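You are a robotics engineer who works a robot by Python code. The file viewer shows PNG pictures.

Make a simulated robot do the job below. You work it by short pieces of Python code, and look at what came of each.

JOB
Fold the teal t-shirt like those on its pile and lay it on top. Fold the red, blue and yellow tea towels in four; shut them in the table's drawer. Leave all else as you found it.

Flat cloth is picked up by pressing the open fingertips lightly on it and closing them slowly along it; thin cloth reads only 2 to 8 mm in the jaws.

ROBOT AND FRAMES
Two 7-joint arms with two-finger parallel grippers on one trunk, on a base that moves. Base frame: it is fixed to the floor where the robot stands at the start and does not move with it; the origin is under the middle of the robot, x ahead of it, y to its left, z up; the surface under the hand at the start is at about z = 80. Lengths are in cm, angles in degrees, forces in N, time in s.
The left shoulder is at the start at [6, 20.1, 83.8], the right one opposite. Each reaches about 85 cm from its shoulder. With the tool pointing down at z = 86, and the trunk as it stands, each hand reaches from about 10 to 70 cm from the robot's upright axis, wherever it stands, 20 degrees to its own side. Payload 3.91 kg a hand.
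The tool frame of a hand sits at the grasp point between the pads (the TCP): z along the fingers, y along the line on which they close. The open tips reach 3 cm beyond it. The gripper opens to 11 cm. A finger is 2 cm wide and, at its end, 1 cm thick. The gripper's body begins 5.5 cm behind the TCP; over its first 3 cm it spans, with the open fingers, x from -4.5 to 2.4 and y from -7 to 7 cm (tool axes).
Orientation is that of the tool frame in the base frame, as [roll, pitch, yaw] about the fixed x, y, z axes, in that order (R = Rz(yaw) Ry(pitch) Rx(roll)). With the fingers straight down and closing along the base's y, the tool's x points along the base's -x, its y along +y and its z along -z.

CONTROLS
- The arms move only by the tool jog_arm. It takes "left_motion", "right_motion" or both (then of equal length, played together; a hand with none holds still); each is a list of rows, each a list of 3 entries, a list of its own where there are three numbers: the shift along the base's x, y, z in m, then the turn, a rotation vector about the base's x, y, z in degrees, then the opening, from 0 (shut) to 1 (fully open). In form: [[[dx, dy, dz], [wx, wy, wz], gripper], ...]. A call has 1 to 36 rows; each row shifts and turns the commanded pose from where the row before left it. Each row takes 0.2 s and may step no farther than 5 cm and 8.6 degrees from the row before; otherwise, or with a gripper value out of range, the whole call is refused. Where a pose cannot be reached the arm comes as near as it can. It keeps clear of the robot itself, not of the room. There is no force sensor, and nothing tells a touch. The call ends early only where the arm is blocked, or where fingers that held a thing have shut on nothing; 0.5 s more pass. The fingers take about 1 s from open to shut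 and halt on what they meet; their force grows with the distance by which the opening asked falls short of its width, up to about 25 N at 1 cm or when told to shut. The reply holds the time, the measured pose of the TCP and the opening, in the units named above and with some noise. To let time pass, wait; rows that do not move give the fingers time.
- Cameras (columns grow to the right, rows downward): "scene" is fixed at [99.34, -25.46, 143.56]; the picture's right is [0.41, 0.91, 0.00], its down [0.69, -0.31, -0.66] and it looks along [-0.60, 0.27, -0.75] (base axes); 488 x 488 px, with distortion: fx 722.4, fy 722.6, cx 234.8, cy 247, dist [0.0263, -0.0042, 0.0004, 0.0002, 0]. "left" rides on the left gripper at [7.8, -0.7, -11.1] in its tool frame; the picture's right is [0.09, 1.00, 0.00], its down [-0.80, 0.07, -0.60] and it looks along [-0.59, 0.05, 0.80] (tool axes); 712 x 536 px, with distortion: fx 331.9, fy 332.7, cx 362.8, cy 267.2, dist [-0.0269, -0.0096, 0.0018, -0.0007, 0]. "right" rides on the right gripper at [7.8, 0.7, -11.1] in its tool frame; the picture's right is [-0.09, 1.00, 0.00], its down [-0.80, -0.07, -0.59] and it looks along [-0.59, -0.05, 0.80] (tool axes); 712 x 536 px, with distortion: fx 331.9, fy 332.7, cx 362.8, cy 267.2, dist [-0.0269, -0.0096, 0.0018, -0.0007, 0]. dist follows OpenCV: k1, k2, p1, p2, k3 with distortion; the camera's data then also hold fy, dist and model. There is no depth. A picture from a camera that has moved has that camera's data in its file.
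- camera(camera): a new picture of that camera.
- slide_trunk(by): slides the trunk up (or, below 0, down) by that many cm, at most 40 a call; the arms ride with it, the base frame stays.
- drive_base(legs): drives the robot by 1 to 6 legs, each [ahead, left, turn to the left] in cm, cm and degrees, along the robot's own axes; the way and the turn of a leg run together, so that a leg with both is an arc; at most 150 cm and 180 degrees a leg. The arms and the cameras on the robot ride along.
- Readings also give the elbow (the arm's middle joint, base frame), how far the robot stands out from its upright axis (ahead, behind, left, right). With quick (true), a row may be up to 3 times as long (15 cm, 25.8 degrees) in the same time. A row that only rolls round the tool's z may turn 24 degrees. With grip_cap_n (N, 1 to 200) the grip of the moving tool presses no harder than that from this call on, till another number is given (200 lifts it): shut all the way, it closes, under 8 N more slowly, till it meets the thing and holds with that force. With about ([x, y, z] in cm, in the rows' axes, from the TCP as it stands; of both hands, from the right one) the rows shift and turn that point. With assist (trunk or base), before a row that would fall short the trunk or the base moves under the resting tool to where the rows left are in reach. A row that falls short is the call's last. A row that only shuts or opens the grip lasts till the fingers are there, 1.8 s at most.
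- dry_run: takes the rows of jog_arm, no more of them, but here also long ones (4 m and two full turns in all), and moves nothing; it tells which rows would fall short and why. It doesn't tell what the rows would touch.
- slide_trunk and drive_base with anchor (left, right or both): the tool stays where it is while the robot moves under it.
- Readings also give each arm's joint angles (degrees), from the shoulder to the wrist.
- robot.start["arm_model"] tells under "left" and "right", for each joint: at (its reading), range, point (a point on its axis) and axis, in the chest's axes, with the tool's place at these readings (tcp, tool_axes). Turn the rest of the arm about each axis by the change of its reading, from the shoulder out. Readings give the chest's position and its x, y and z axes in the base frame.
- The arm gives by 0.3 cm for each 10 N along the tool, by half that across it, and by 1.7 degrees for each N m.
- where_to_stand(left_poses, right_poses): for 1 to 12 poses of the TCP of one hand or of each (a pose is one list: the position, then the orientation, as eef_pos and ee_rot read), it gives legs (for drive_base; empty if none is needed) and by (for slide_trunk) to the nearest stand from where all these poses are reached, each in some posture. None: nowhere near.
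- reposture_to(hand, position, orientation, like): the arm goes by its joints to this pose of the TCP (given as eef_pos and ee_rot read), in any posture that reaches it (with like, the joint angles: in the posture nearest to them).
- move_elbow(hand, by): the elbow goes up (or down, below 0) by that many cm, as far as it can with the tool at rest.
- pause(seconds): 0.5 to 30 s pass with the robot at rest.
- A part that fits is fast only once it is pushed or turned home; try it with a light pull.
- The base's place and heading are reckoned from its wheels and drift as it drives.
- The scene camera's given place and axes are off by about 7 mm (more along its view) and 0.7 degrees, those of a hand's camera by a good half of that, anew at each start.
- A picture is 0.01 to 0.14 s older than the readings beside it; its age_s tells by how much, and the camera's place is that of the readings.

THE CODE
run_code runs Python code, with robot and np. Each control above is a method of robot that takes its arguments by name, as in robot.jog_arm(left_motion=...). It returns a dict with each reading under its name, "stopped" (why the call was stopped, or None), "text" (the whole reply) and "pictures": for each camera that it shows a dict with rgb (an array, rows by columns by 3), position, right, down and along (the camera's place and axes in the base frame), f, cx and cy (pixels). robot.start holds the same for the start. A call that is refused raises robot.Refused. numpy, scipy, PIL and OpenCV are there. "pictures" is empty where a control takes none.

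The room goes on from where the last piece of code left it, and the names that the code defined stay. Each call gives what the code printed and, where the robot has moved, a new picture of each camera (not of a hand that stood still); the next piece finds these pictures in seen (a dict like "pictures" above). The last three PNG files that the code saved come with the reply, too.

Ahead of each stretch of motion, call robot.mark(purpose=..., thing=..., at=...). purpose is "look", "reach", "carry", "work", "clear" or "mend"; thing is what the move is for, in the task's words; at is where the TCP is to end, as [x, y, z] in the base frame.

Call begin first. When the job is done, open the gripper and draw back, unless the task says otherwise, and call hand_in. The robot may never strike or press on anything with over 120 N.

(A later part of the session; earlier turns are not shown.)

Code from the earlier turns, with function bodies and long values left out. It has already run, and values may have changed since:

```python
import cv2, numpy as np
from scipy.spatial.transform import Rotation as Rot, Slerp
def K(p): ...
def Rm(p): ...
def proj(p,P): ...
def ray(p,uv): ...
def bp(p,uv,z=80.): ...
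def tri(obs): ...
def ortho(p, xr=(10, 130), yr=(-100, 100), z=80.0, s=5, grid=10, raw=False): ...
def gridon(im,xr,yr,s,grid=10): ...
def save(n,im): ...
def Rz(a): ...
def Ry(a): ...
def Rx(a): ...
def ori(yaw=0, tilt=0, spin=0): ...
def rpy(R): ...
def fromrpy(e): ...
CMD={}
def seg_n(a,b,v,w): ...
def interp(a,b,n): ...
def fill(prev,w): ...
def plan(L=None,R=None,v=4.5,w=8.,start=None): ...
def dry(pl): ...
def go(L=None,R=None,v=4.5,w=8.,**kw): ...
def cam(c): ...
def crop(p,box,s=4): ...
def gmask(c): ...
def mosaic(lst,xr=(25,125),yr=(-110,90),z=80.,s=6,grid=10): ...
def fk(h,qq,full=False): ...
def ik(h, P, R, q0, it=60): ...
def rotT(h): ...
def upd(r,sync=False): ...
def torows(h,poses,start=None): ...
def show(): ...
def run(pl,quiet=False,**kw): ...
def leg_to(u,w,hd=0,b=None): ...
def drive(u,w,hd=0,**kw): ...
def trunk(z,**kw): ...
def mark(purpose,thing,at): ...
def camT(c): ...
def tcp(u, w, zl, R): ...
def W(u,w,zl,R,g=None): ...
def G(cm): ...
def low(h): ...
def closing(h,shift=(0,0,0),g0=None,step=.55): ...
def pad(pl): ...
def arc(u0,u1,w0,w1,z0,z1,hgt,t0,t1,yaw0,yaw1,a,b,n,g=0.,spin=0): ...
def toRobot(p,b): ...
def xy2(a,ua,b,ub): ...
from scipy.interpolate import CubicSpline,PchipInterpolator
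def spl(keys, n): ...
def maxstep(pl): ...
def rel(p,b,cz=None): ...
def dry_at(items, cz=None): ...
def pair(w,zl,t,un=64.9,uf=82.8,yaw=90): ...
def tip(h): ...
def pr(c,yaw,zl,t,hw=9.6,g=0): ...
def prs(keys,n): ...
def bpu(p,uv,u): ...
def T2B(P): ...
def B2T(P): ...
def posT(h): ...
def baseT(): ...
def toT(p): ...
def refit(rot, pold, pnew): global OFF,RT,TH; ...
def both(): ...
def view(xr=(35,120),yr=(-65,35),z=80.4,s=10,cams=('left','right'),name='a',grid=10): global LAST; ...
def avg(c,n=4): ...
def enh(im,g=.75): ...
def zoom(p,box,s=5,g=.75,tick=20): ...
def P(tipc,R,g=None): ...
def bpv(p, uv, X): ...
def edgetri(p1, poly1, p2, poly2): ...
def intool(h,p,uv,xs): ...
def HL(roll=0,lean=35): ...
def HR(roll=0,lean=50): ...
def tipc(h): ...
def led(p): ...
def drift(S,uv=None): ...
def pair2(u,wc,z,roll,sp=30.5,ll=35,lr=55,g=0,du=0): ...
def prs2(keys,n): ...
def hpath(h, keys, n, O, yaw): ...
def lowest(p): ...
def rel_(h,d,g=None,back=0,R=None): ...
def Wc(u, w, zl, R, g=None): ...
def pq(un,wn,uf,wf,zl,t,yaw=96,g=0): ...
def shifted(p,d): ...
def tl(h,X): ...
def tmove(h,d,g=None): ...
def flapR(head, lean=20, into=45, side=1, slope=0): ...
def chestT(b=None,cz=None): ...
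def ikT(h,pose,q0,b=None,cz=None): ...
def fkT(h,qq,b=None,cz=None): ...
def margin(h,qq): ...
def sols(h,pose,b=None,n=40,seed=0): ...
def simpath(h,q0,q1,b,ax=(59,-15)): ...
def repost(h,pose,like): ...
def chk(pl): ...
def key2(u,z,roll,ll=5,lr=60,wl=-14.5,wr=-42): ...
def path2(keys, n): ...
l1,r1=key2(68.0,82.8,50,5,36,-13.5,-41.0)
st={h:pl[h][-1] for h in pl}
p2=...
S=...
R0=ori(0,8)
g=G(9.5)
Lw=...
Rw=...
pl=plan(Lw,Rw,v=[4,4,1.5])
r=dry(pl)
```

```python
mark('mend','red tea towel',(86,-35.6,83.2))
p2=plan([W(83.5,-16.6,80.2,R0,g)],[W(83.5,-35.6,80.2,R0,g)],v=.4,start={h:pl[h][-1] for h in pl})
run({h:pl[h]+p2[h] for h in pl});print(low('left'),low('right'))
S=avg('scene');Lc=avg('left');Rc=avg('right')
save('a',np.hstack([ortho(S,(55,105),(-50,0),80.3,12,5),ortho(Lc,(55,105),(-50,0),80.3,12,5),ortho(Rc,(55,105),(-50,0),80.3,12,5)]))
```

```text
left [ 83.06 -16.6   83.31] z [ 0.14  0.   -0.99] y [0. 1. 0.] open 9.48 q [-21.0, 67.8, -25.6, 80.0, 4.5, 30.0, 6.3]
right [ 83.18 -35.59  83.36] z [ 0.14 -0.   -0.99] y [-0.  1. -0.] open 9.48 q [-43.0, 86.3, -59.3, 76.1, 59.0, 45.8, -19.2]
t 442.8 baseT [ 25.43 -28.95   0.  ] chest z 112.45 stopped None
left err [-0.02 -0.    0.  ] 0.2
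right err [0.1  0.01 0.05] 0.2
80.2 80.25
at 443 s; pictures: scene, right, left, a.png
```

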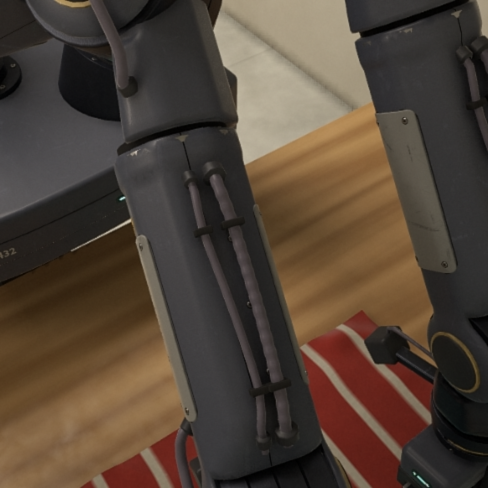

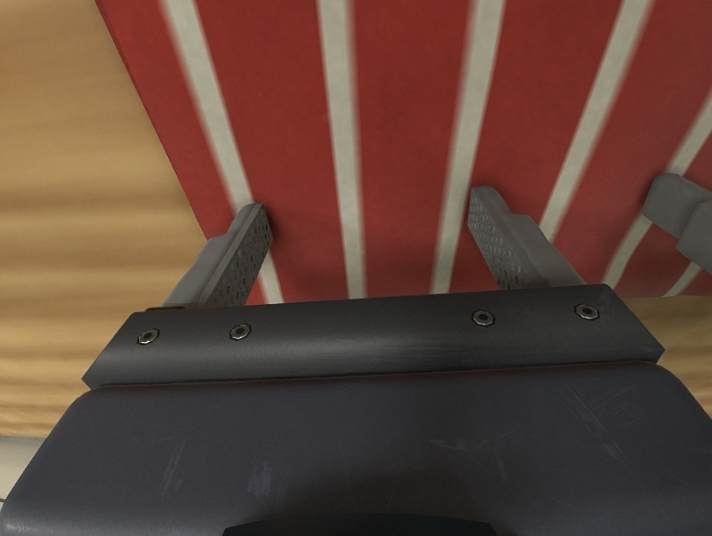

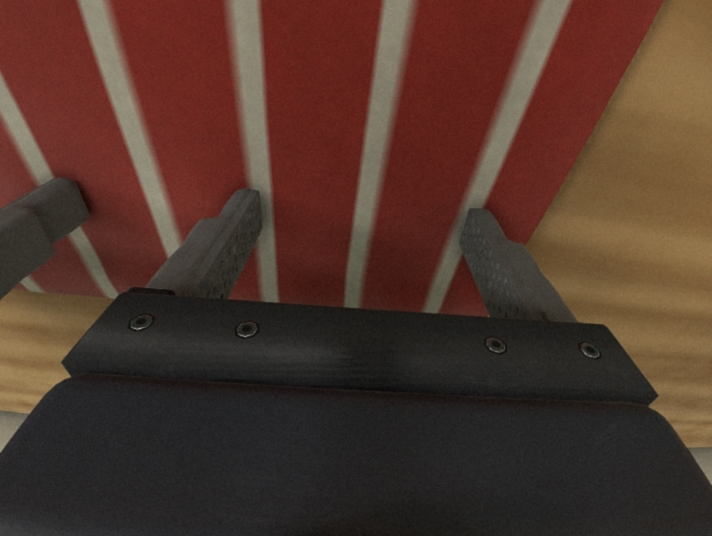

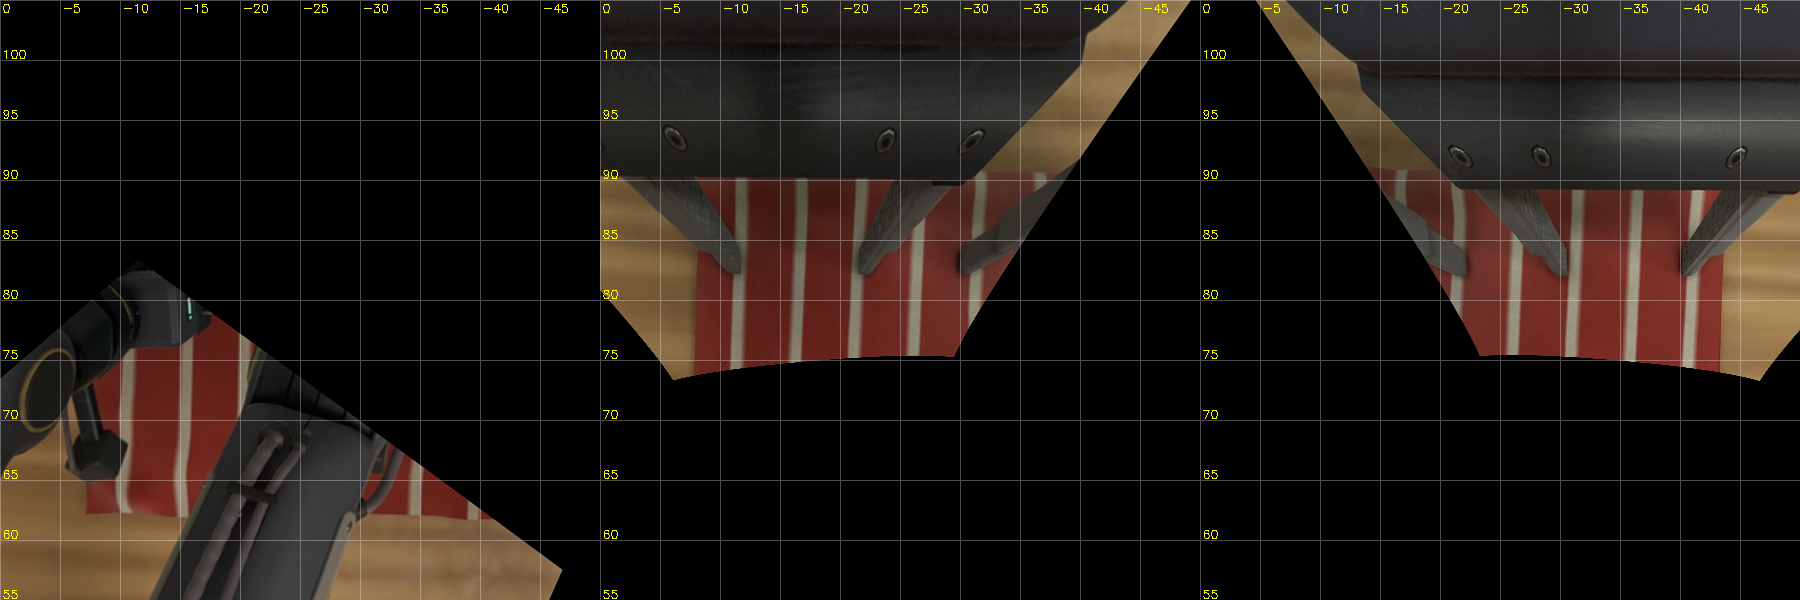

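```python
go([W(83.7,-16.6,80.12,R0,g),W(87.0,-16.6,80.12,R0,g)],[W(83.7,-35.6,80.14,R0,g),W(87.0,-35.6,80.14,R0,g)],v=.7);print(low('left'),low('right'))
S=avg('scene');Lc=avg('left');Rc=avg('right')
save('a',np.hstack([ortho(S,(55,105),(-50,0),80.3,12,5),ortho(Lc,(55,105),(-50,0),80.3,12,5),ortho(Rc,(55,105),(-50,0),80.3,12,5)]))
```

```text
left [ 86.53 -16.62  83.29] z [ 0.14  0.   -0.99] y [0. 1. 0.] open 9.48 q [-18.7, 71.3, -25.3, 70.1, 4.3, 36.0, 6.1]
right [ 86.63 -35.69  83.34] z [ 0.14 -0.   -0.99] y [-0.  1. -0.] open 9.48 q [-38.5, 88.6, -60.8, 66.0, 56.2, 50.0, -14.6]
t 444.5 baseT [ 25.43 -28.96   0.  ] chest z 112.45 stopped None
left err [-0.05 -0.02  0.06] 0.3
right err [ 0.05 -0.09  0.09] 0.3
80.18 80.23
at 445 s; pictures: scene, right, left, a.png
```

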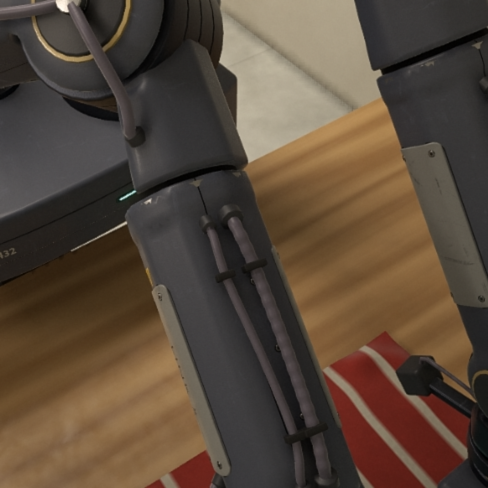

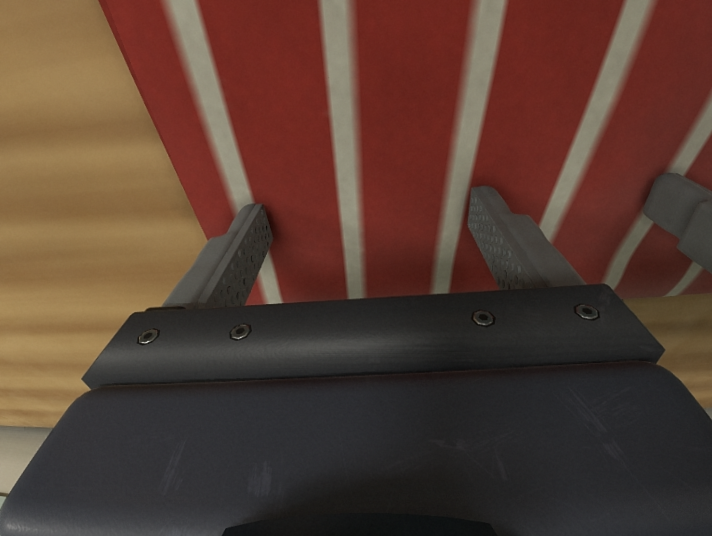

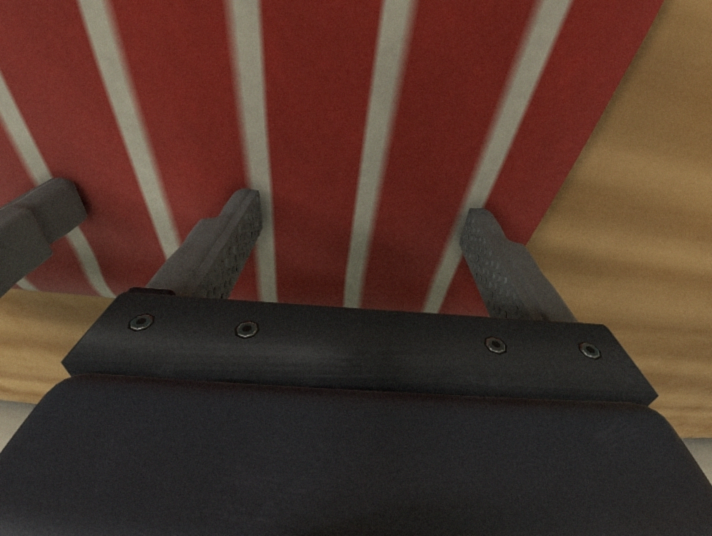

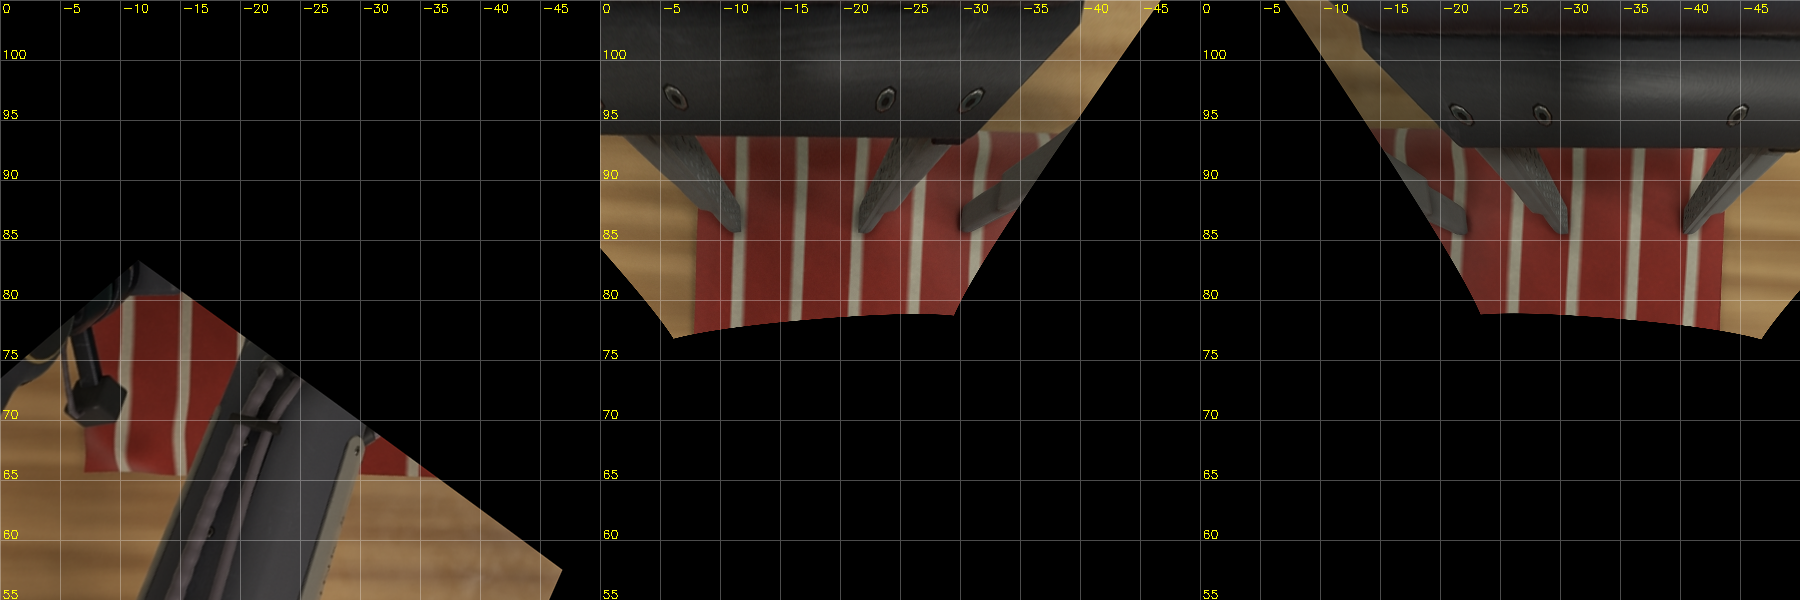

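```python
def ok(r): return 'every row' in r['text']
import io,contextlib
def quiet(f,*a,**k):
    with contextlib.redirect_stdout(io.StringIO()): return f(*a,**k)
for free in (68.4,58):
  for b0,b1 in (((29,-10,0),(29,-28,0)),((29,-16,0),(29,-34,0)),((29,-22,0),(29,-22,0)),((25,-29,0),(25,-29,0))):
    un,uf=free+5.3,free+23.6
    it=[(b0,*pq(un,-10,uf,-10,84,-36)),(b0,*pq(un,-10,uf,-10,80,-36)),(b0,*pq(un,-16,uf,-16,91,-15)),(b1,*pq(un,-30,uf,-30,94,20)),(b1,*pq(un,-41,uf,-41,84,52))]
    r=quiet(dry_at,it);print(free,b0,b1,r['text'][:260])
```

```text
68.4 (29, -10, 0) (29, -28, 0) left hand would fall short: row 1, 3, 4, 5 (row 1: the arm would meet the other arm; short by 3.6 cm and 18.0 degrees; no clear posture reaches the last pose from here; it does with the base 20.0 cm ahead and 0.0 to the left and the trunk moved by -15.0; with 
68.4 (29, -16, 0) (29, -34, 0) left hand would fall short: row 3, 4, 5 (row 3: the arm would meet the other arm; short by 5.1 cm and 8.0 degrees; no clear posture reaches the last pose from here; it does with the base 20.0 cm ahead and 0.0 to the left and the trunk moved by -15.0; with assi
68.4 (29, -22, 0) (29, -22, 0) left hand would fall short: row 3, 4, 5 (row 3: the arm would meet the other arm; short by 7.0 cm and 11.0 degrees; no clear posture reaches the last pose from here; it does with the base 14.1 cm ahead and -14.1 to the left and the trunk moved by -15.0; with a
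68.4 (25, -29, 0) (25, -29, 0) left hand would fall short: row 3, 4, 5 (row 3: the arm would meet the other arm; short by 0.7 cm and 1.0 degrees; no clear posture reaches the last pose from here; it does with the base 20.0 cm ahead and 0.0 to the left and the trunk moved by -15.0; with assi
58 (29, -10, 0) (29, -28, 0) left hand would fall short: row 3, 4, 5 (row 3: joint 2, 7 at its end (1 is at the shoulder); short by 8.3 cm and 13.0 degrees; no clear posture reaches the last pose from here; it does with the base 10.0 cm ahead and 0.0 to the left and the trunk moved by -15
58 (29, -16, 0) (29, -34, 0) every row is in reach
58 (29, -22, 0) (29, -22, 0) left hand would fall short: row 4, 5 (row 4: the arm would meet the other arm; short by 14.1 cm and 31.0 degrees; no clear posture reaches the last pose from here; it does with the base 7.1 cm ahead and -7.1 to the left and the trunk moved by -15.0; with assis
58 (25, -29, 0) (25, -29, 0) right hand would fall short: row 1, 2, 3 (row 1: joint 4 at its end (1 is at the shoulder); short by 11.4 cm and 42.0 degrees; another posture of the arm reaches the last pose; with assist the robot looks for a place from which the rows are in reach)
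at 445 s; pictures: scene
```

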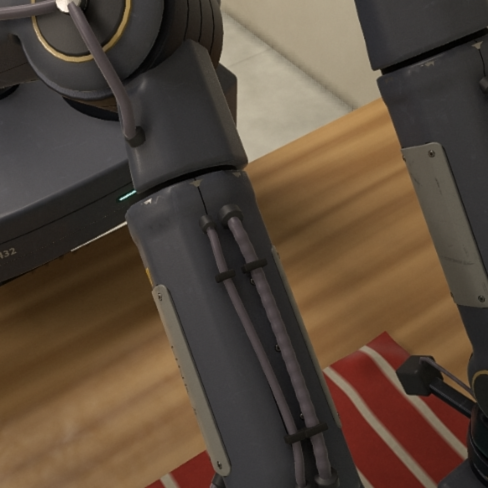

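```python
def f2(free,w,z,roll,tn=0,tf=20,g=0,sn=2.5,sf=23.5):
    return P((free+sn,w,z),Rx(roll)@ori(0,tn),g),P((free+sf,w,z),Rx(roll)@ori(0,tf),g)
print(np.round((Rx(50)@ori(0,0))[:,2],2))
import itertools
for free in (68.4,56,46):
  for b in ((29,-29,0),(29,-40,15),(27,-45,30),(20,-45,30),(22,-55,45),(15,-35,15),(10,-45,30)):
    it=[(b,*f2(free,-11,86,0)),(b,*f2(free,-13,80,0)),(b,*f2(free,-17,89,10)),(b,*f2(free,-26,93,25)),(b,*f2(free,-34,89,40)),(b,*f2(free,-39,83,52))]
    r=quiet(dry_at,it);print(free,b,r['text'][:170])
```

```text
[ 0.    0.77 -0.64]
68.4 (29, -29, 0) every row is in reach
68.4 (29, -40, 15) left hand would fall short: row 2, 3, 4 (row 2: the arm would meet the other arm; short by 3.8 cm and 0.0 degrees; the last pose is in reach with the trunk moved by -20.0
68.4 (27, -45, 30) left hand would fall short: row 2, 3, 4 (row 2: the arm would meet the other arm; short by 2.8 cm and 0.0 degrees; the last pose is in reach with the trunk moved by -20.0
68.4 (20, -45, 30) left hand would fall short: row 3, 4, 5, 6 (row 3: the arm would meet the other arm; short by 8.1 cm and 8.0 degrees; no clear posture reaches the last pose from here; it
68.4 (22, -55, 45) left hand would fall short: row 2, 3, 4 (row 2: the arm would meet the other arm; short by 2.0 cm and 0.0 degrees; no clear posture reaches the last pose from here; it do
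68.4 (15, -35, 15) left hand would fall short: row 2, 3, 4, 5, 6 (row 2: the arm would meet the other arm; short by 0.9 cm and 0.0 degrees; no clear posture reaches the last pose from here;
68.4 (10, -45, 30) left hand would fall short: row 1, 2, 3, 4, 5, 6 (row 1: joint 4 at its end (1 is at the shoulder); short by 2.3 cm and 4.0 degrees; no clear posture reaches the last pos
56 (29, -29, 0) right hand would fall short: row 6 (row 6: the arm would meet the other arm; short by 3.3 cm and 5.0 degrees; another posture of the arm reaches the last pose; with assis
56 (29, -40, 15) every row is in reach
56 (27, -45, 30) left hand would fall short: row 6 (row 6: the arm would meet the other arm; short by 5.4 cm and 8.0 degrees; the last pose is in reach with the trunk moved by -35.0 cm; w
56 (20, -45, 30) right hand would fall short: row 6 (row 6: the arm would meet the other arm; short by 3.3 cm and 5.0 degrees; another posture of the arm reaches the last pose; with assis
56 (22, -55, 45) right hand would fall short: row 6 (row 6: the arm would meet the other arm; short by 2.3 cm and 3.0 degrees; another posture of the arm reaches the last pose; with assis
56 (15, -35, 15) left hand would fall short: row 1 (row 1: the arm would meet the other arm; short by 2.5 cm and 3.0 degrees; the last pose is in reach with the trunk moved by -25.0 cm; w
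56 (10, -45, 30) left hand would fall short: row 3, 4 (row 3: the arm would meet the other arm; short by 4.7 cm and 4.0 degrees; no clear posture reaches the last pose from here; it does 
46 (29, -29, 0) left hand would fall short: row 1, 2 (row 1: joint 4 at its end (1 is at the shoulder); short by 2.0 cm and 0.0 degrees; no clear posture reaches the last pose from here;
46 (29, -40, 15) left hand would fall short: row 1 (row 1: the arm would meet the other arm; short by 7.0 cm and 3.0 degrees; no clear posture reaches the last pose from here; it does wit
46 (27, -45, 30) every row is in reach
46 (20, -45, 30) left hand would fall short: row 6 (row 6: the arm would meet the robot's body; short by 7.4 cm and 11.0 degrees; no clear posture reaches the last pose from here; it does
46 (22, -55, 45) left hand would fall short: row 3, 4, 6 (row 3: the arm would meet the other arm; short by 7.2 cm and 8.0 degrees; the last pose is in reach with the trunk moved by -45.0
46 (15, -35, 15) every row is in reach
46 (10, -45, 30) right hand would fall short: row 6 (row 6: the arm would meet the other arm; short by 3.3 cm and 5.0 degrees; another posture of the arm reaches the last pose; with assis
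at 445 s; pictures: scene
```

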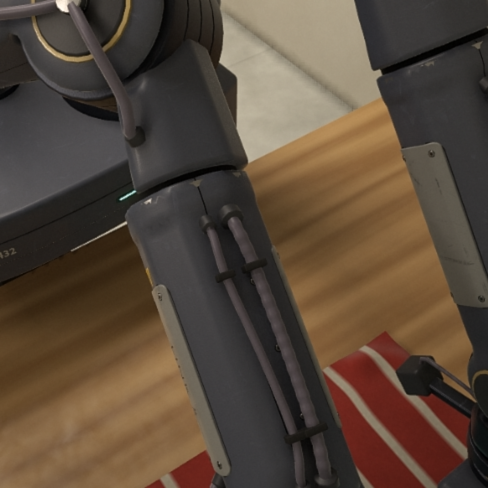

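```python
for free in (68.4,):
 for tn,tf in ((20,20),(35,20),(35,30),(25,10)):
  for b in ((25.4,-29,0),(29,-29,0),(29,-35,0),(29,-22,0),(29,-38,15)):
    k=[(-11,86,0),(-13,80,0),(-15,85,4),(-17,89,10),(-21,92,17),(-26,93,25),(-30,92,33),(-34,89,40),(-37,86,46),(-39,83,52)]
    it=[(b,*f2(free,*x,tn,tf)) for x in k]
    r=quiet(dry_at,it);print(tn,tf,b,r['text'][:150])
```

```text
20 20 (25.4, -29, 0) left hand would fall short: row 4, 5 (row 4: the arm would meet the other arm; short by 3.7 cm and 5.0 degrees; the last pose is in reach with the tru
20 20 (29, -29, 0) every row is in reach
20 20 (29, -35, 0) right hand would fall short: row 1, 2 (row 1: joint 4 at its end (1 is at the shoulder); short by 1.2 cm and 0.0 degrees; another posture of the arm r
20 20 (29, -22, 0) left hand would fall short: row 1 (row 1: the arm would meet the other arm; short by 2.2 cm and 1.0 degrees; the last pose is in reach with the trunk 
20 20 (29, -38, 15) every row is in reach
35 20 (25.4, -29, 0) every row is in reach
35 20 (29, -29, 0) every row is in reach
35 20 (29, -35, 0) right hand would fall short: row 1, 2 (row 1: joint 4 at its end (1 is at the shoulder); short by 1.2 cm and 0.0 degrees; another posture of the arm r
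35 20 (29, -22, 0) every row is in reach
35 20 (29, -38, 15) every row is in reach
35 30 (25.4, -29, 0) every row is in reach
35 30 (29, -29, 0) every row is in reach
35 30 (29, -35, 0) every row is in reach
35 30 (29, -22, 0) every row is in reach
35 30 (29, -38, 15) every row is in reach
25 10 (25.4, -29, 0) right hand would fall short: row 1, 2, 3 (row 1: joint 4 at its end (1 is at the shoulder); short by 4.5 cm and 0.0 degrees; another posture of the ar
25 10 (29, -29, 0) every row is in reach
25 10 (29, -35, 0) right hand would fall short: row 1, 2, 3 (row 1: joint 4 at its end (1 is at the shoulder); short by 6.1 cm and 0.0 degrees; another posture of the ar
25 10 (29, -22, 0) every row is in reach
25 10 (29, -38, 15) right hand would fall short: row 1 (row 1: joint 4 at its end (1 is at the shoulder); short by 0.7 cm and 1.0 degrees; another posture of the arm reac
at 445 s; pictures: scene
```

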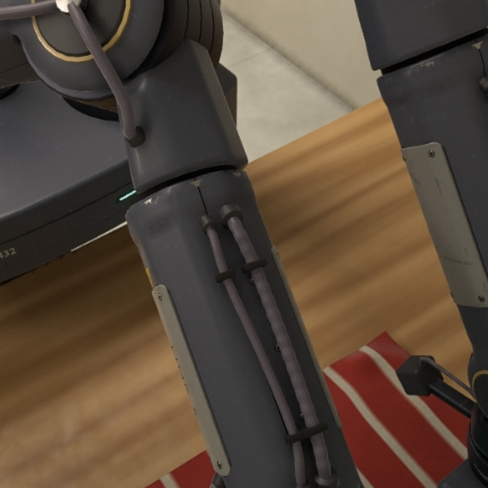

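```python
R1=ori(0,25);g=G(5.3)
mark('mend','red tea towel',(66,-39.4,83))
Lw=[W(86,-16.4,83,R0,G(9)),W(76,-13.5,85.5,ori(0,16),G(7)),Wc(66.5,-11.6,82.5,R1,g)]
Rw=[W(86,-35.8,83,R0,G(9)),W(76,-38,85.5,ori(0,16),G(7)),Wc(66.5,-39.4,82.5,R1,g)]
pl=plan(Lw,Rw,v=[2,4,4]);r=dry(pl)
if ok(r):
    run(pl)
    S=avg('scene');Lc=avg('left');Rc=avg('right')
    save('a',np.hstack([ortho(Lc,(58,78),(-24,0),80.2,30,2),ortho(Rc,(58,78),(-52,-28),80.2,30,2)]))
```

```text
dry 8 rows step 1 : every row is in reach
left [ 66.16 -11.58  85.57] z [ 0.42 -0.   -0.91] y [-0.  1. -0.] open 5.32 q [-25.3, 53.2, -28.3, 130.6, 1.7, -22.5, 5.7]
right [ 66.21 -39.47  85.71] z [ 0.42 -0.   -0.91] y [-0.  1. -0.] open 5.28 q [-61.7, 76.3, -53.2, 127.6, 134.9, 28.2, -95.8]
t 447.0 baseT [ 25.43 -28.96   0.  ] chest z 112.42 stopped None
left err [ 0.03  0.02 -0.07] 0.2
right err [ 0.07 -0.07  0.07] 0.2
at 447 s; pictures: scene, right, left, a.png
```

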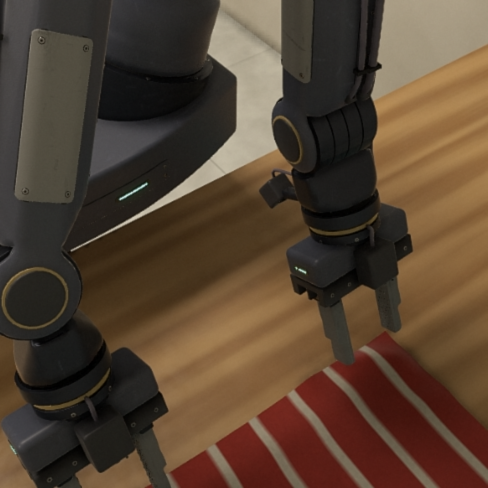

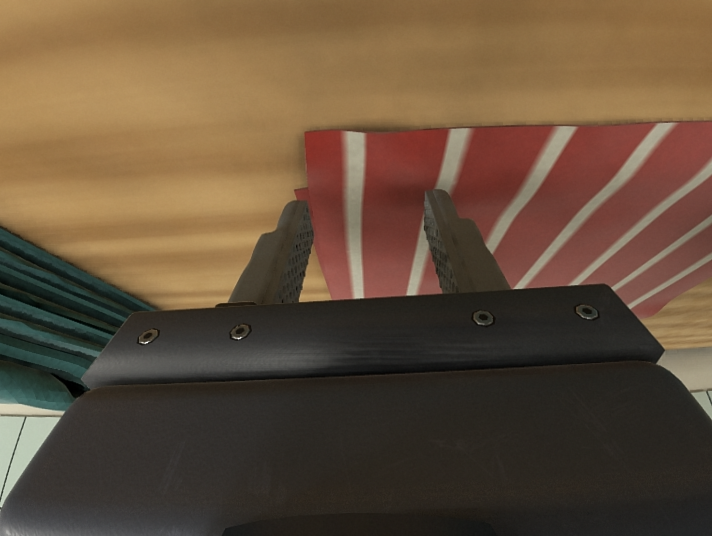

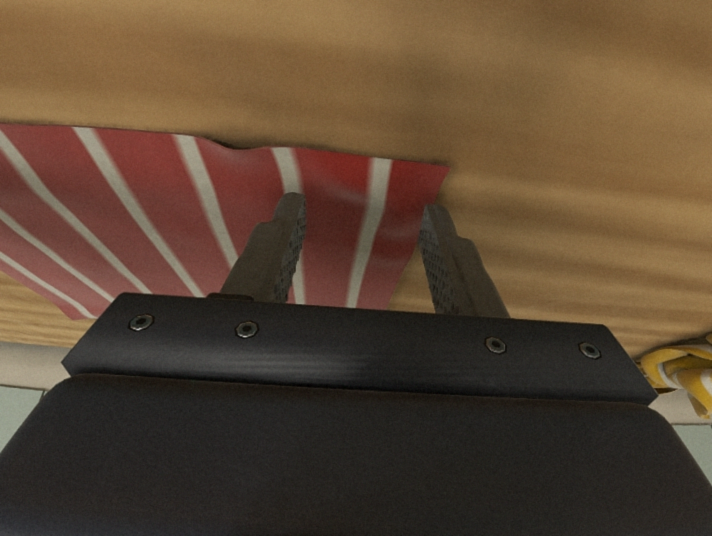

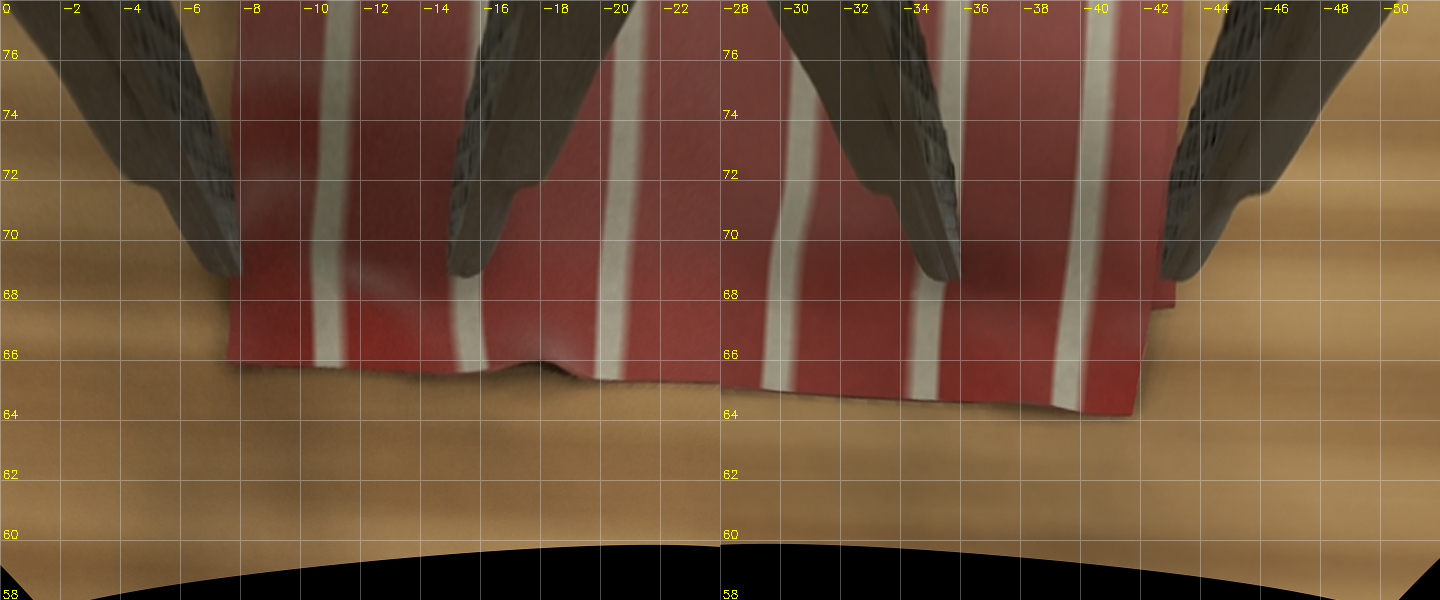

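```python
go([Wc(66.5,-11.3,80.8,R1,g),Wc(66.5,-11.3,79.88,R1,g)],[Wc(65.4,-38.1,80.8,R1,g),Wc(65.4,-38.1,79.88,R1,g)],v=[1.2,.45]);print(low('left'),low('right'))
run(pad({'left':closing('left',(0,-2.5,0)),'right':closing('right',(0,2.5,0))}))
S=avg('scene');save('a',zoom(S,(120,280,440,488),3))
```

```text
left [ 66.11 -11.29  83.26] z [ 0.42 -0.   -0.91] y [ 0.  1. -0.] open 5.32 q [-20.7, 57.4, -25.4, 129.1, 3.0, -26.7, 3.3]
right [ 65.07 -38.17  83.27] z [ 0.42 -0.   -0.91] y [ 0.  1. -0.] open 5.28 q [-64.0, 82.9, -50.9, 126.9, 141.3, 30.6, -95.1]
t 448.6 baseT [ 25.43 -28.96   0.  ] chest z 112.5 stopped None
left err [-0.02  0.01  0.24] 0.1
right err [ 0.03 -0.07  0.25] 0.3
80.12 80.13
left [ 66.26 -13.75  83.26] z [ 0.43  0.   -0.9 ] y [-0.  1.  0.] open 0.17 q [-20.4, 57.2, -19.1, 128.4, 16.9, -27.1, -8.2]
right [ 65.06 -35.72  83.26] z [ 0.43 -0.   -0.9 ] y [-0.  1. -0.] open 0.42 q [-66.5, 81.9, -48.6, 125.1, 141.2, 26.2, -92.5]
t 451.0 baseT [ 25.43 -28.96   0.  ] chest z 112.36 stopped None
left err [0.12 0.05 0.24] 0.4
right err [ 0.02 -0.12  0.24] 0.2
at 451 s; pictures: scene, right, left, a.png
```

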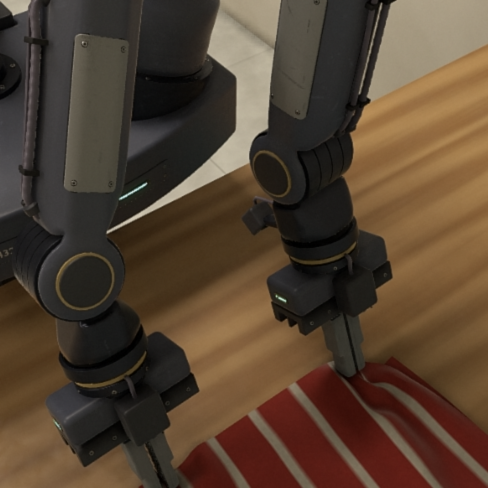

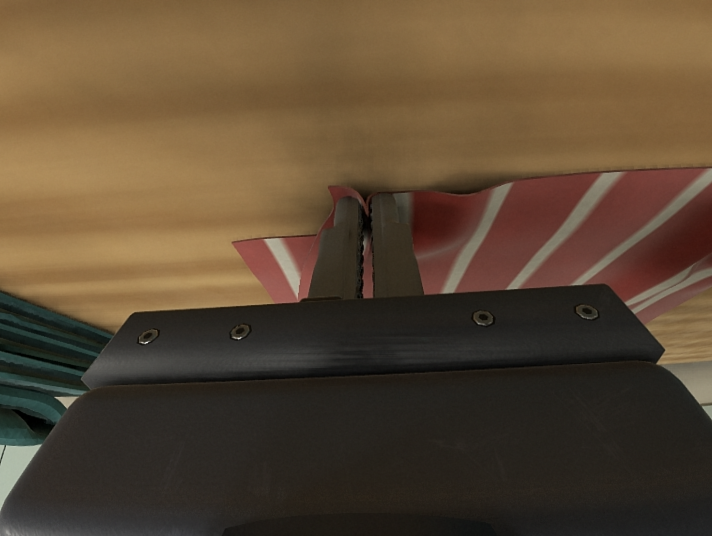

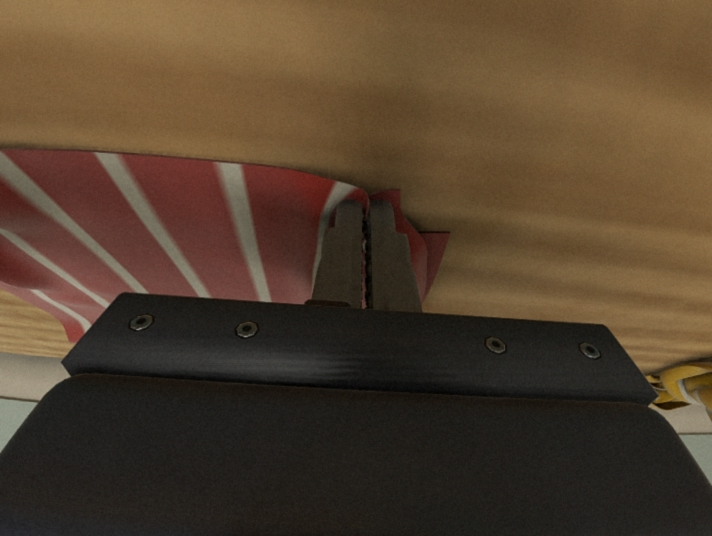

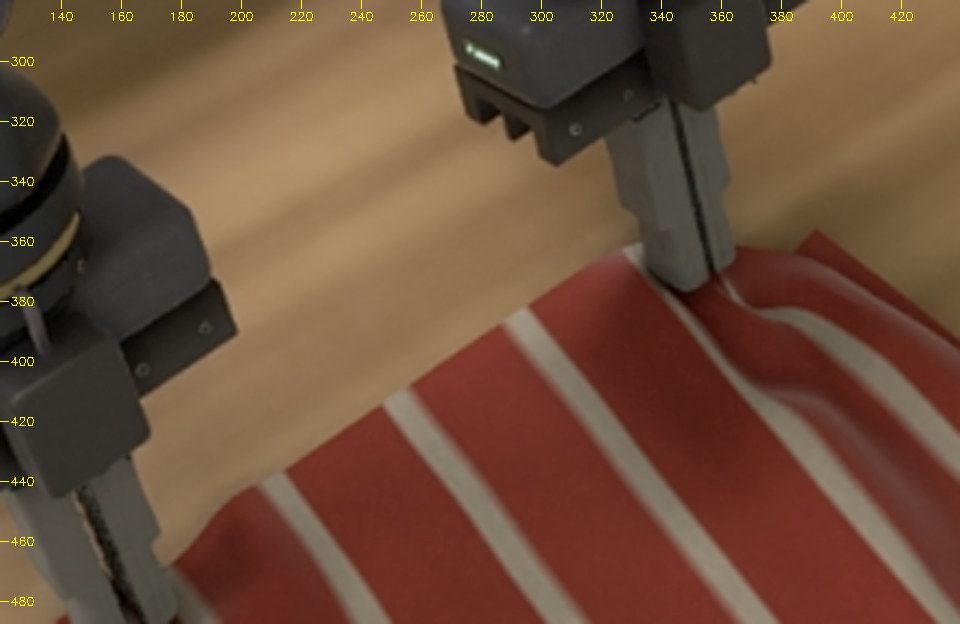

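```python
def relay(keys,n):
    # keys: s (from the free edge), z, tilt
    k=np.array(keys,float);f=PchipInterpolator(np.arange(len(k)),k);L=[];R=[]
    for s,z,t in f(np.linspace(0,len(k)-1,n+1)[1:]):
        L.append(list(Wc(68.7+s,-14.1,z,ori(0,t),0)));R.append(list(Wc(67.7+s,-36.2,z,ori(0,t),0)))
    return {'left':L,'right':R}
pl=relay([(-2.2,80.1,25),(0,86,22),(9,98,18),(20,104.5,18),(29.5,105.3,22)],17)
print(maxstep(pl));r=dry(pl)
if ok(r):
    run(pl)
    S=avg('scene');Lc=avg('left');Rc=avg('right')
    save('a',np.hstack([ortho(S,(55,105),(-50,0),80.3,12,5),ortho(Lc,(55,105),(-50,0),80.3,12,5),ortho(Rc,(55,105),(-50,0),80.3,12,5)]))
```

```text
{'left': (np.float64(4.1), np.float64(1.4)), 'right': (np.float64(4.1), np.float64(1.4))}
dry 17 rows step 1 : every row is in reach
left [ 98.08 -14.14 108.35] z [ 0.37 -0.   -0.93] y [ 0.  1. -0.] open 0.17 q [-24.5, 63.7, -46.7, 41.7, 22.1, 62.3, -3.2]
right [ 97.05 -36.28 108.43] z [ 0.37 -0.   -0.93] y [-0.  1. -0.] open 0.24 q [-10.9, 61.8, 17.5, 40.9, 135.9, -67.1, -153.1]
t 454.9 baseT [ 25.43 -28.95   0.  ] chest z 112.41 stopped None
left err [ 0.08 -0.04 -0.11] 0.4
right err [ 0.04 -0.08 -0.03] 0.2
at 456 s; pictures: scene, right, left, a.png
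```

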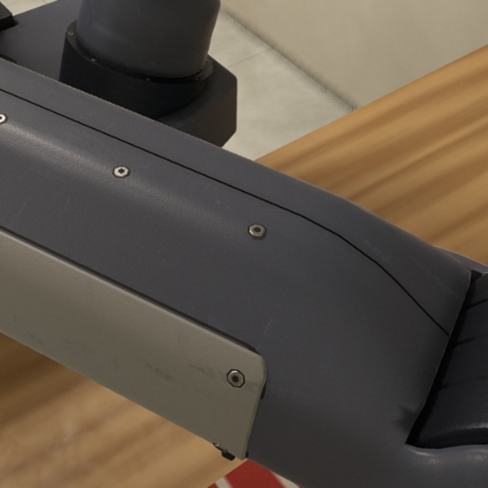

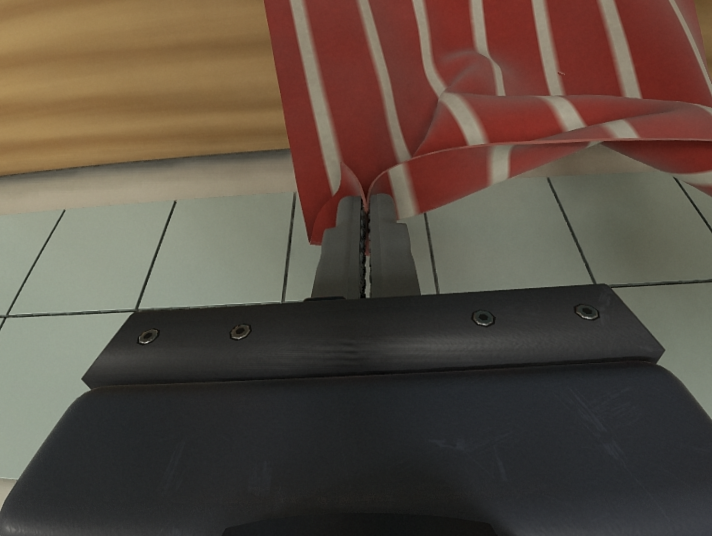

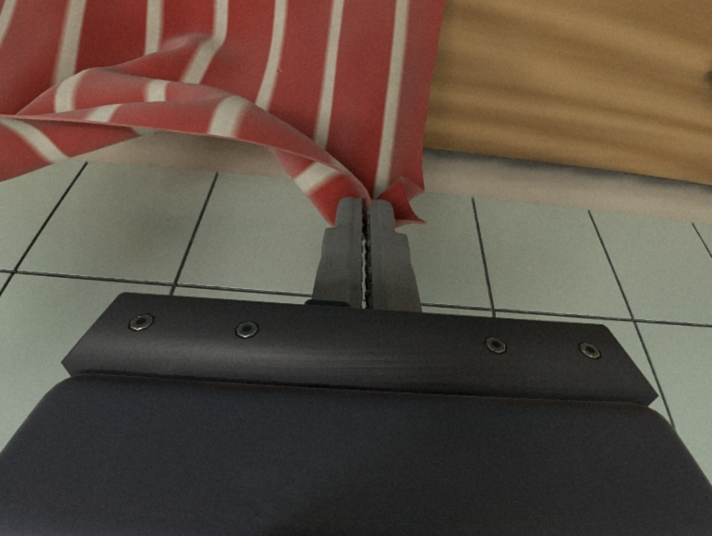

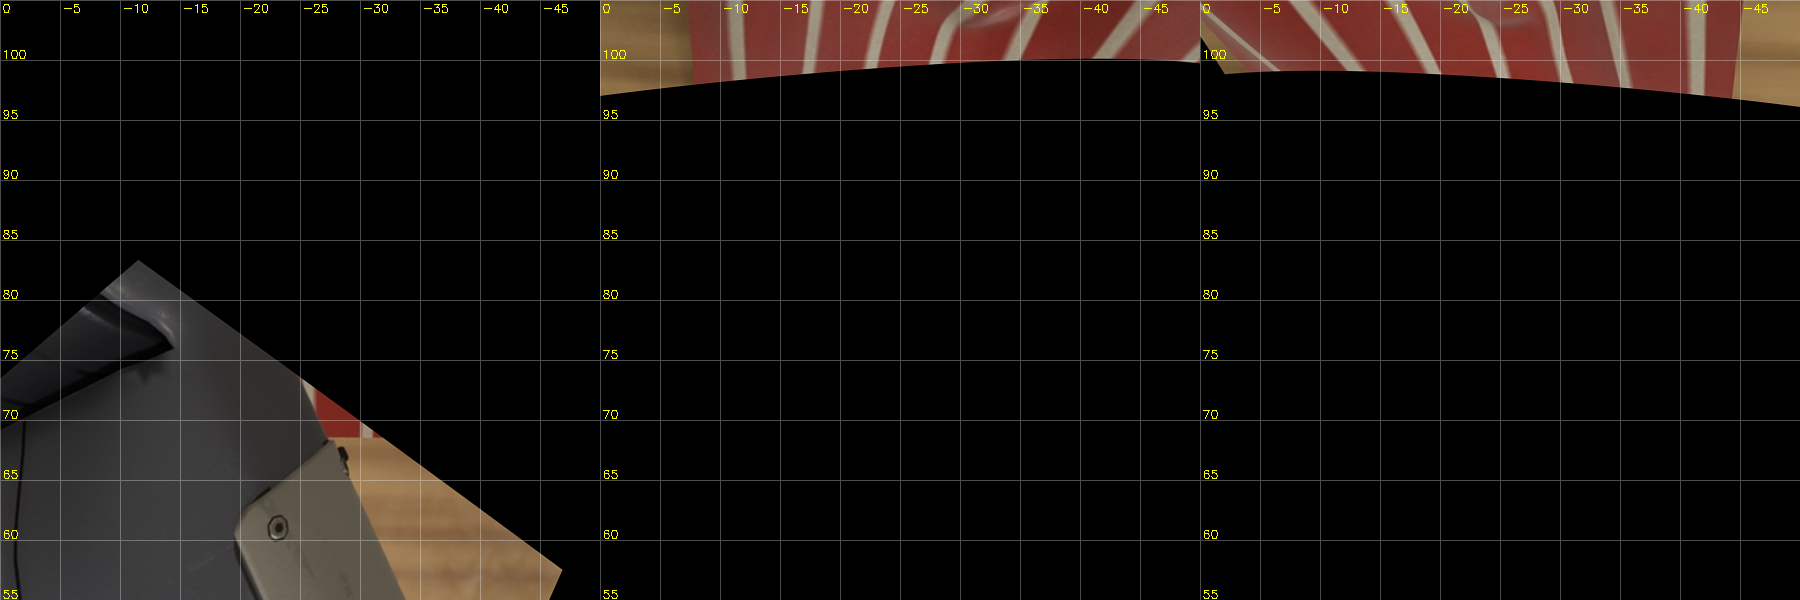

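```python
def relay(keys,n):
    k=np.array(keys,float);f=PchipInterpolator(np.arange(len(k)),k);L=[];R=[]
    for s,z,t,wl,wr in f(np.linspace(0,len(k)-1,n+1)[1:]):
        L.append(list(Wc(68.7+s,wl,z,ori(0,t),0)));R.append(list(Wc(67.9+s,wr,z,ori(0,t),0)))
    return {'left':L,'right':R}
pl=relay([(29.5,105.3,22,-14.1,-36.2),(24,103,20,-13.2,-37.0),(15,97,20,-13,-37.2),(6.5,88.5,24,-13,-37.2),(2,83,28,-13,-37.2)],16)
print(maxstep(pl));r=dry(pl)
if ok(r):
    mark('work','red tea towel',pl['right'][-1][0]);run(pl)
    S=avg('scene');Lc=avg('left');Rc=avg('right')
    save('a',np.hstack([ortho(S,(55,105),(-50,0),80.3,12,5),ortho(Lc,(55,105),(-50,0),80.3,12,5),ortho(Rc,(55,105),(-50,0),80.3,12,5)]))
```

```text
{'left': (np.float64(3.3), np.float64(1.3)), 'right': (np.float64(3.3), np.float64(1.3))}
dry 16 rows step 1 : every row is in reach
left [ 70.11 -13.12  86.2 ] z [ 0.47 -0.01 -0.88] y [-0.    1.   -0.01] open 0.17 q [-19.0, 51.3, -18.7, 124.8, 21.1, -21.6, -15.9]
right [ 69.21 -37.23  86.18] z [ 0.47  0.01 -0.88] y [-0.    1.    0.01] open 0.24 q [-20.1, 54.5, -4.0, 122.5, 50.5, -29.1, -37.9]
t 459.7 baseT [ 25.43 -28.96   0.  ] chest z 112.35 stopped None
left err [-0.07 -0.12  0.08] 0.5
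right err [-0.16 -0.03  0.06] 0.4
at 460 s; pictures: scene, right, left, a.png
```

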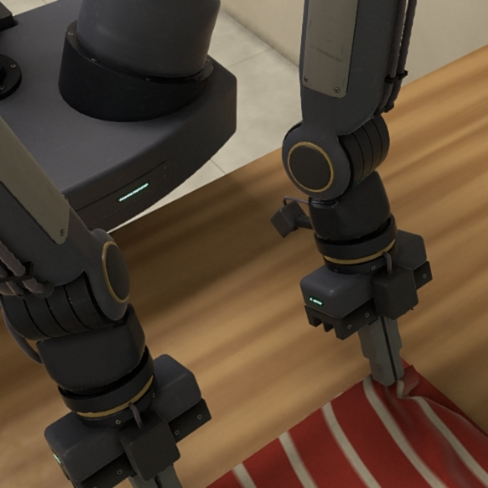

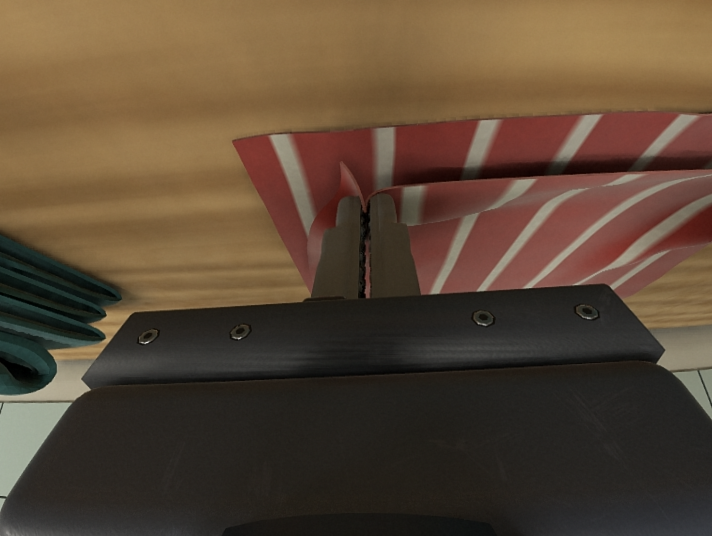

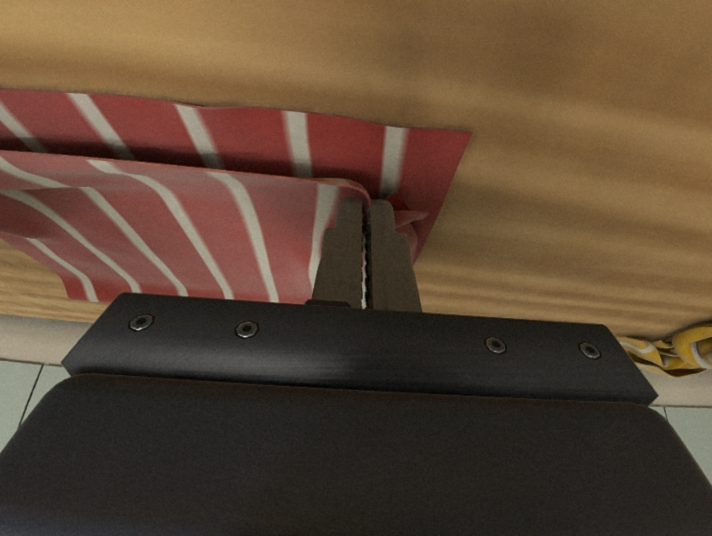

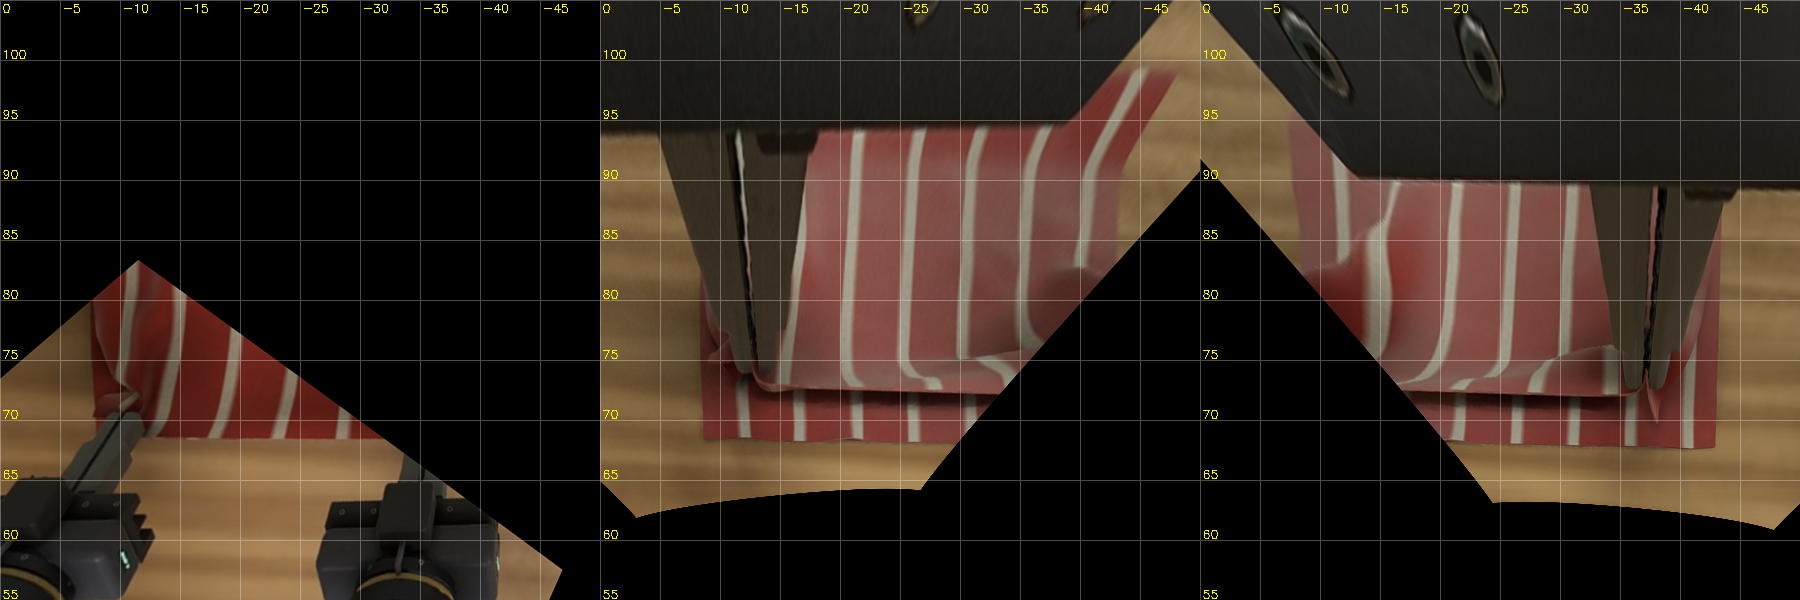

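```python
R2=ori(0,28)
Lw=[Wc(69.5,-13,80.9,R2,0),Wc(69.5,-12.7,80.8,R2,G(1.3)),Wc(69.5,-10.6,80.8,R2,G(5.5)),Wc(68.5,-10.6,84,R2,G(5.5))]
Rw=[Wc(68.8,-37.1,80.9,R2,0),Wc(68.8,-37.4,80.8,R2,G(1.3)),Wc(68.8,-39.5,80.8,R2,G(5.5)),Wc(67.8,-39.5,84,R2,G(5.5))]
a=plan(Lw[:1],Rw[:1],v=1.);st={h:a[h][-1] for h in a}
b=plan([Lw[1],Lw[1],Lw[2],Lw[2]],[Rw[1],Rw[1],Rw[2],Rw[2]],v=.45,start=st);st={h:b[h][-1] for h in b}
c=plan(Lw[3:],Rw[3:],v=1.5,start=st)
mark('clear','red tea towel',Rw[-1][0]);run({h:a[h]+b[h]+c[h] for h in a})
S=avg('scene');Lc=avg('left');Rc=avg('right')
save('a',np.hstack([ortho(S,(55,105),(-50,0),80.3,12,5),ortho(Lc,(55,105),(-50,0),80.3,12,5),ortho(Rc,(55,105),(-50,0),80.3,12,5)]))
```

```text
left [ 68.05 -10.62  87.05] z [ 0.47 -0.   -0.88] y [ 0.  1. -0.] open 5.53 q [-15.1, 47.3, -18.8, 129.7, 16.2, -23.9, -16.2]
right [ 67.31 -39.58  87.16] z [ 0.47  0.   -0.88] y [-0.  1. -0.] open 5.46 q [-17.8, 50.9, -4.1, 128.0, 45.7, -30.9, -35.3]
t 463.0 baseT [ 25.43 -28.95   0.  ] chest z 112.35 stopped None
left err [ 0.07 -0.02 -0.07] 0.3
right err [ 0.03 -0.08  0.04] 0.2
at 463 s; pictures: scene, right, left, a.png
```

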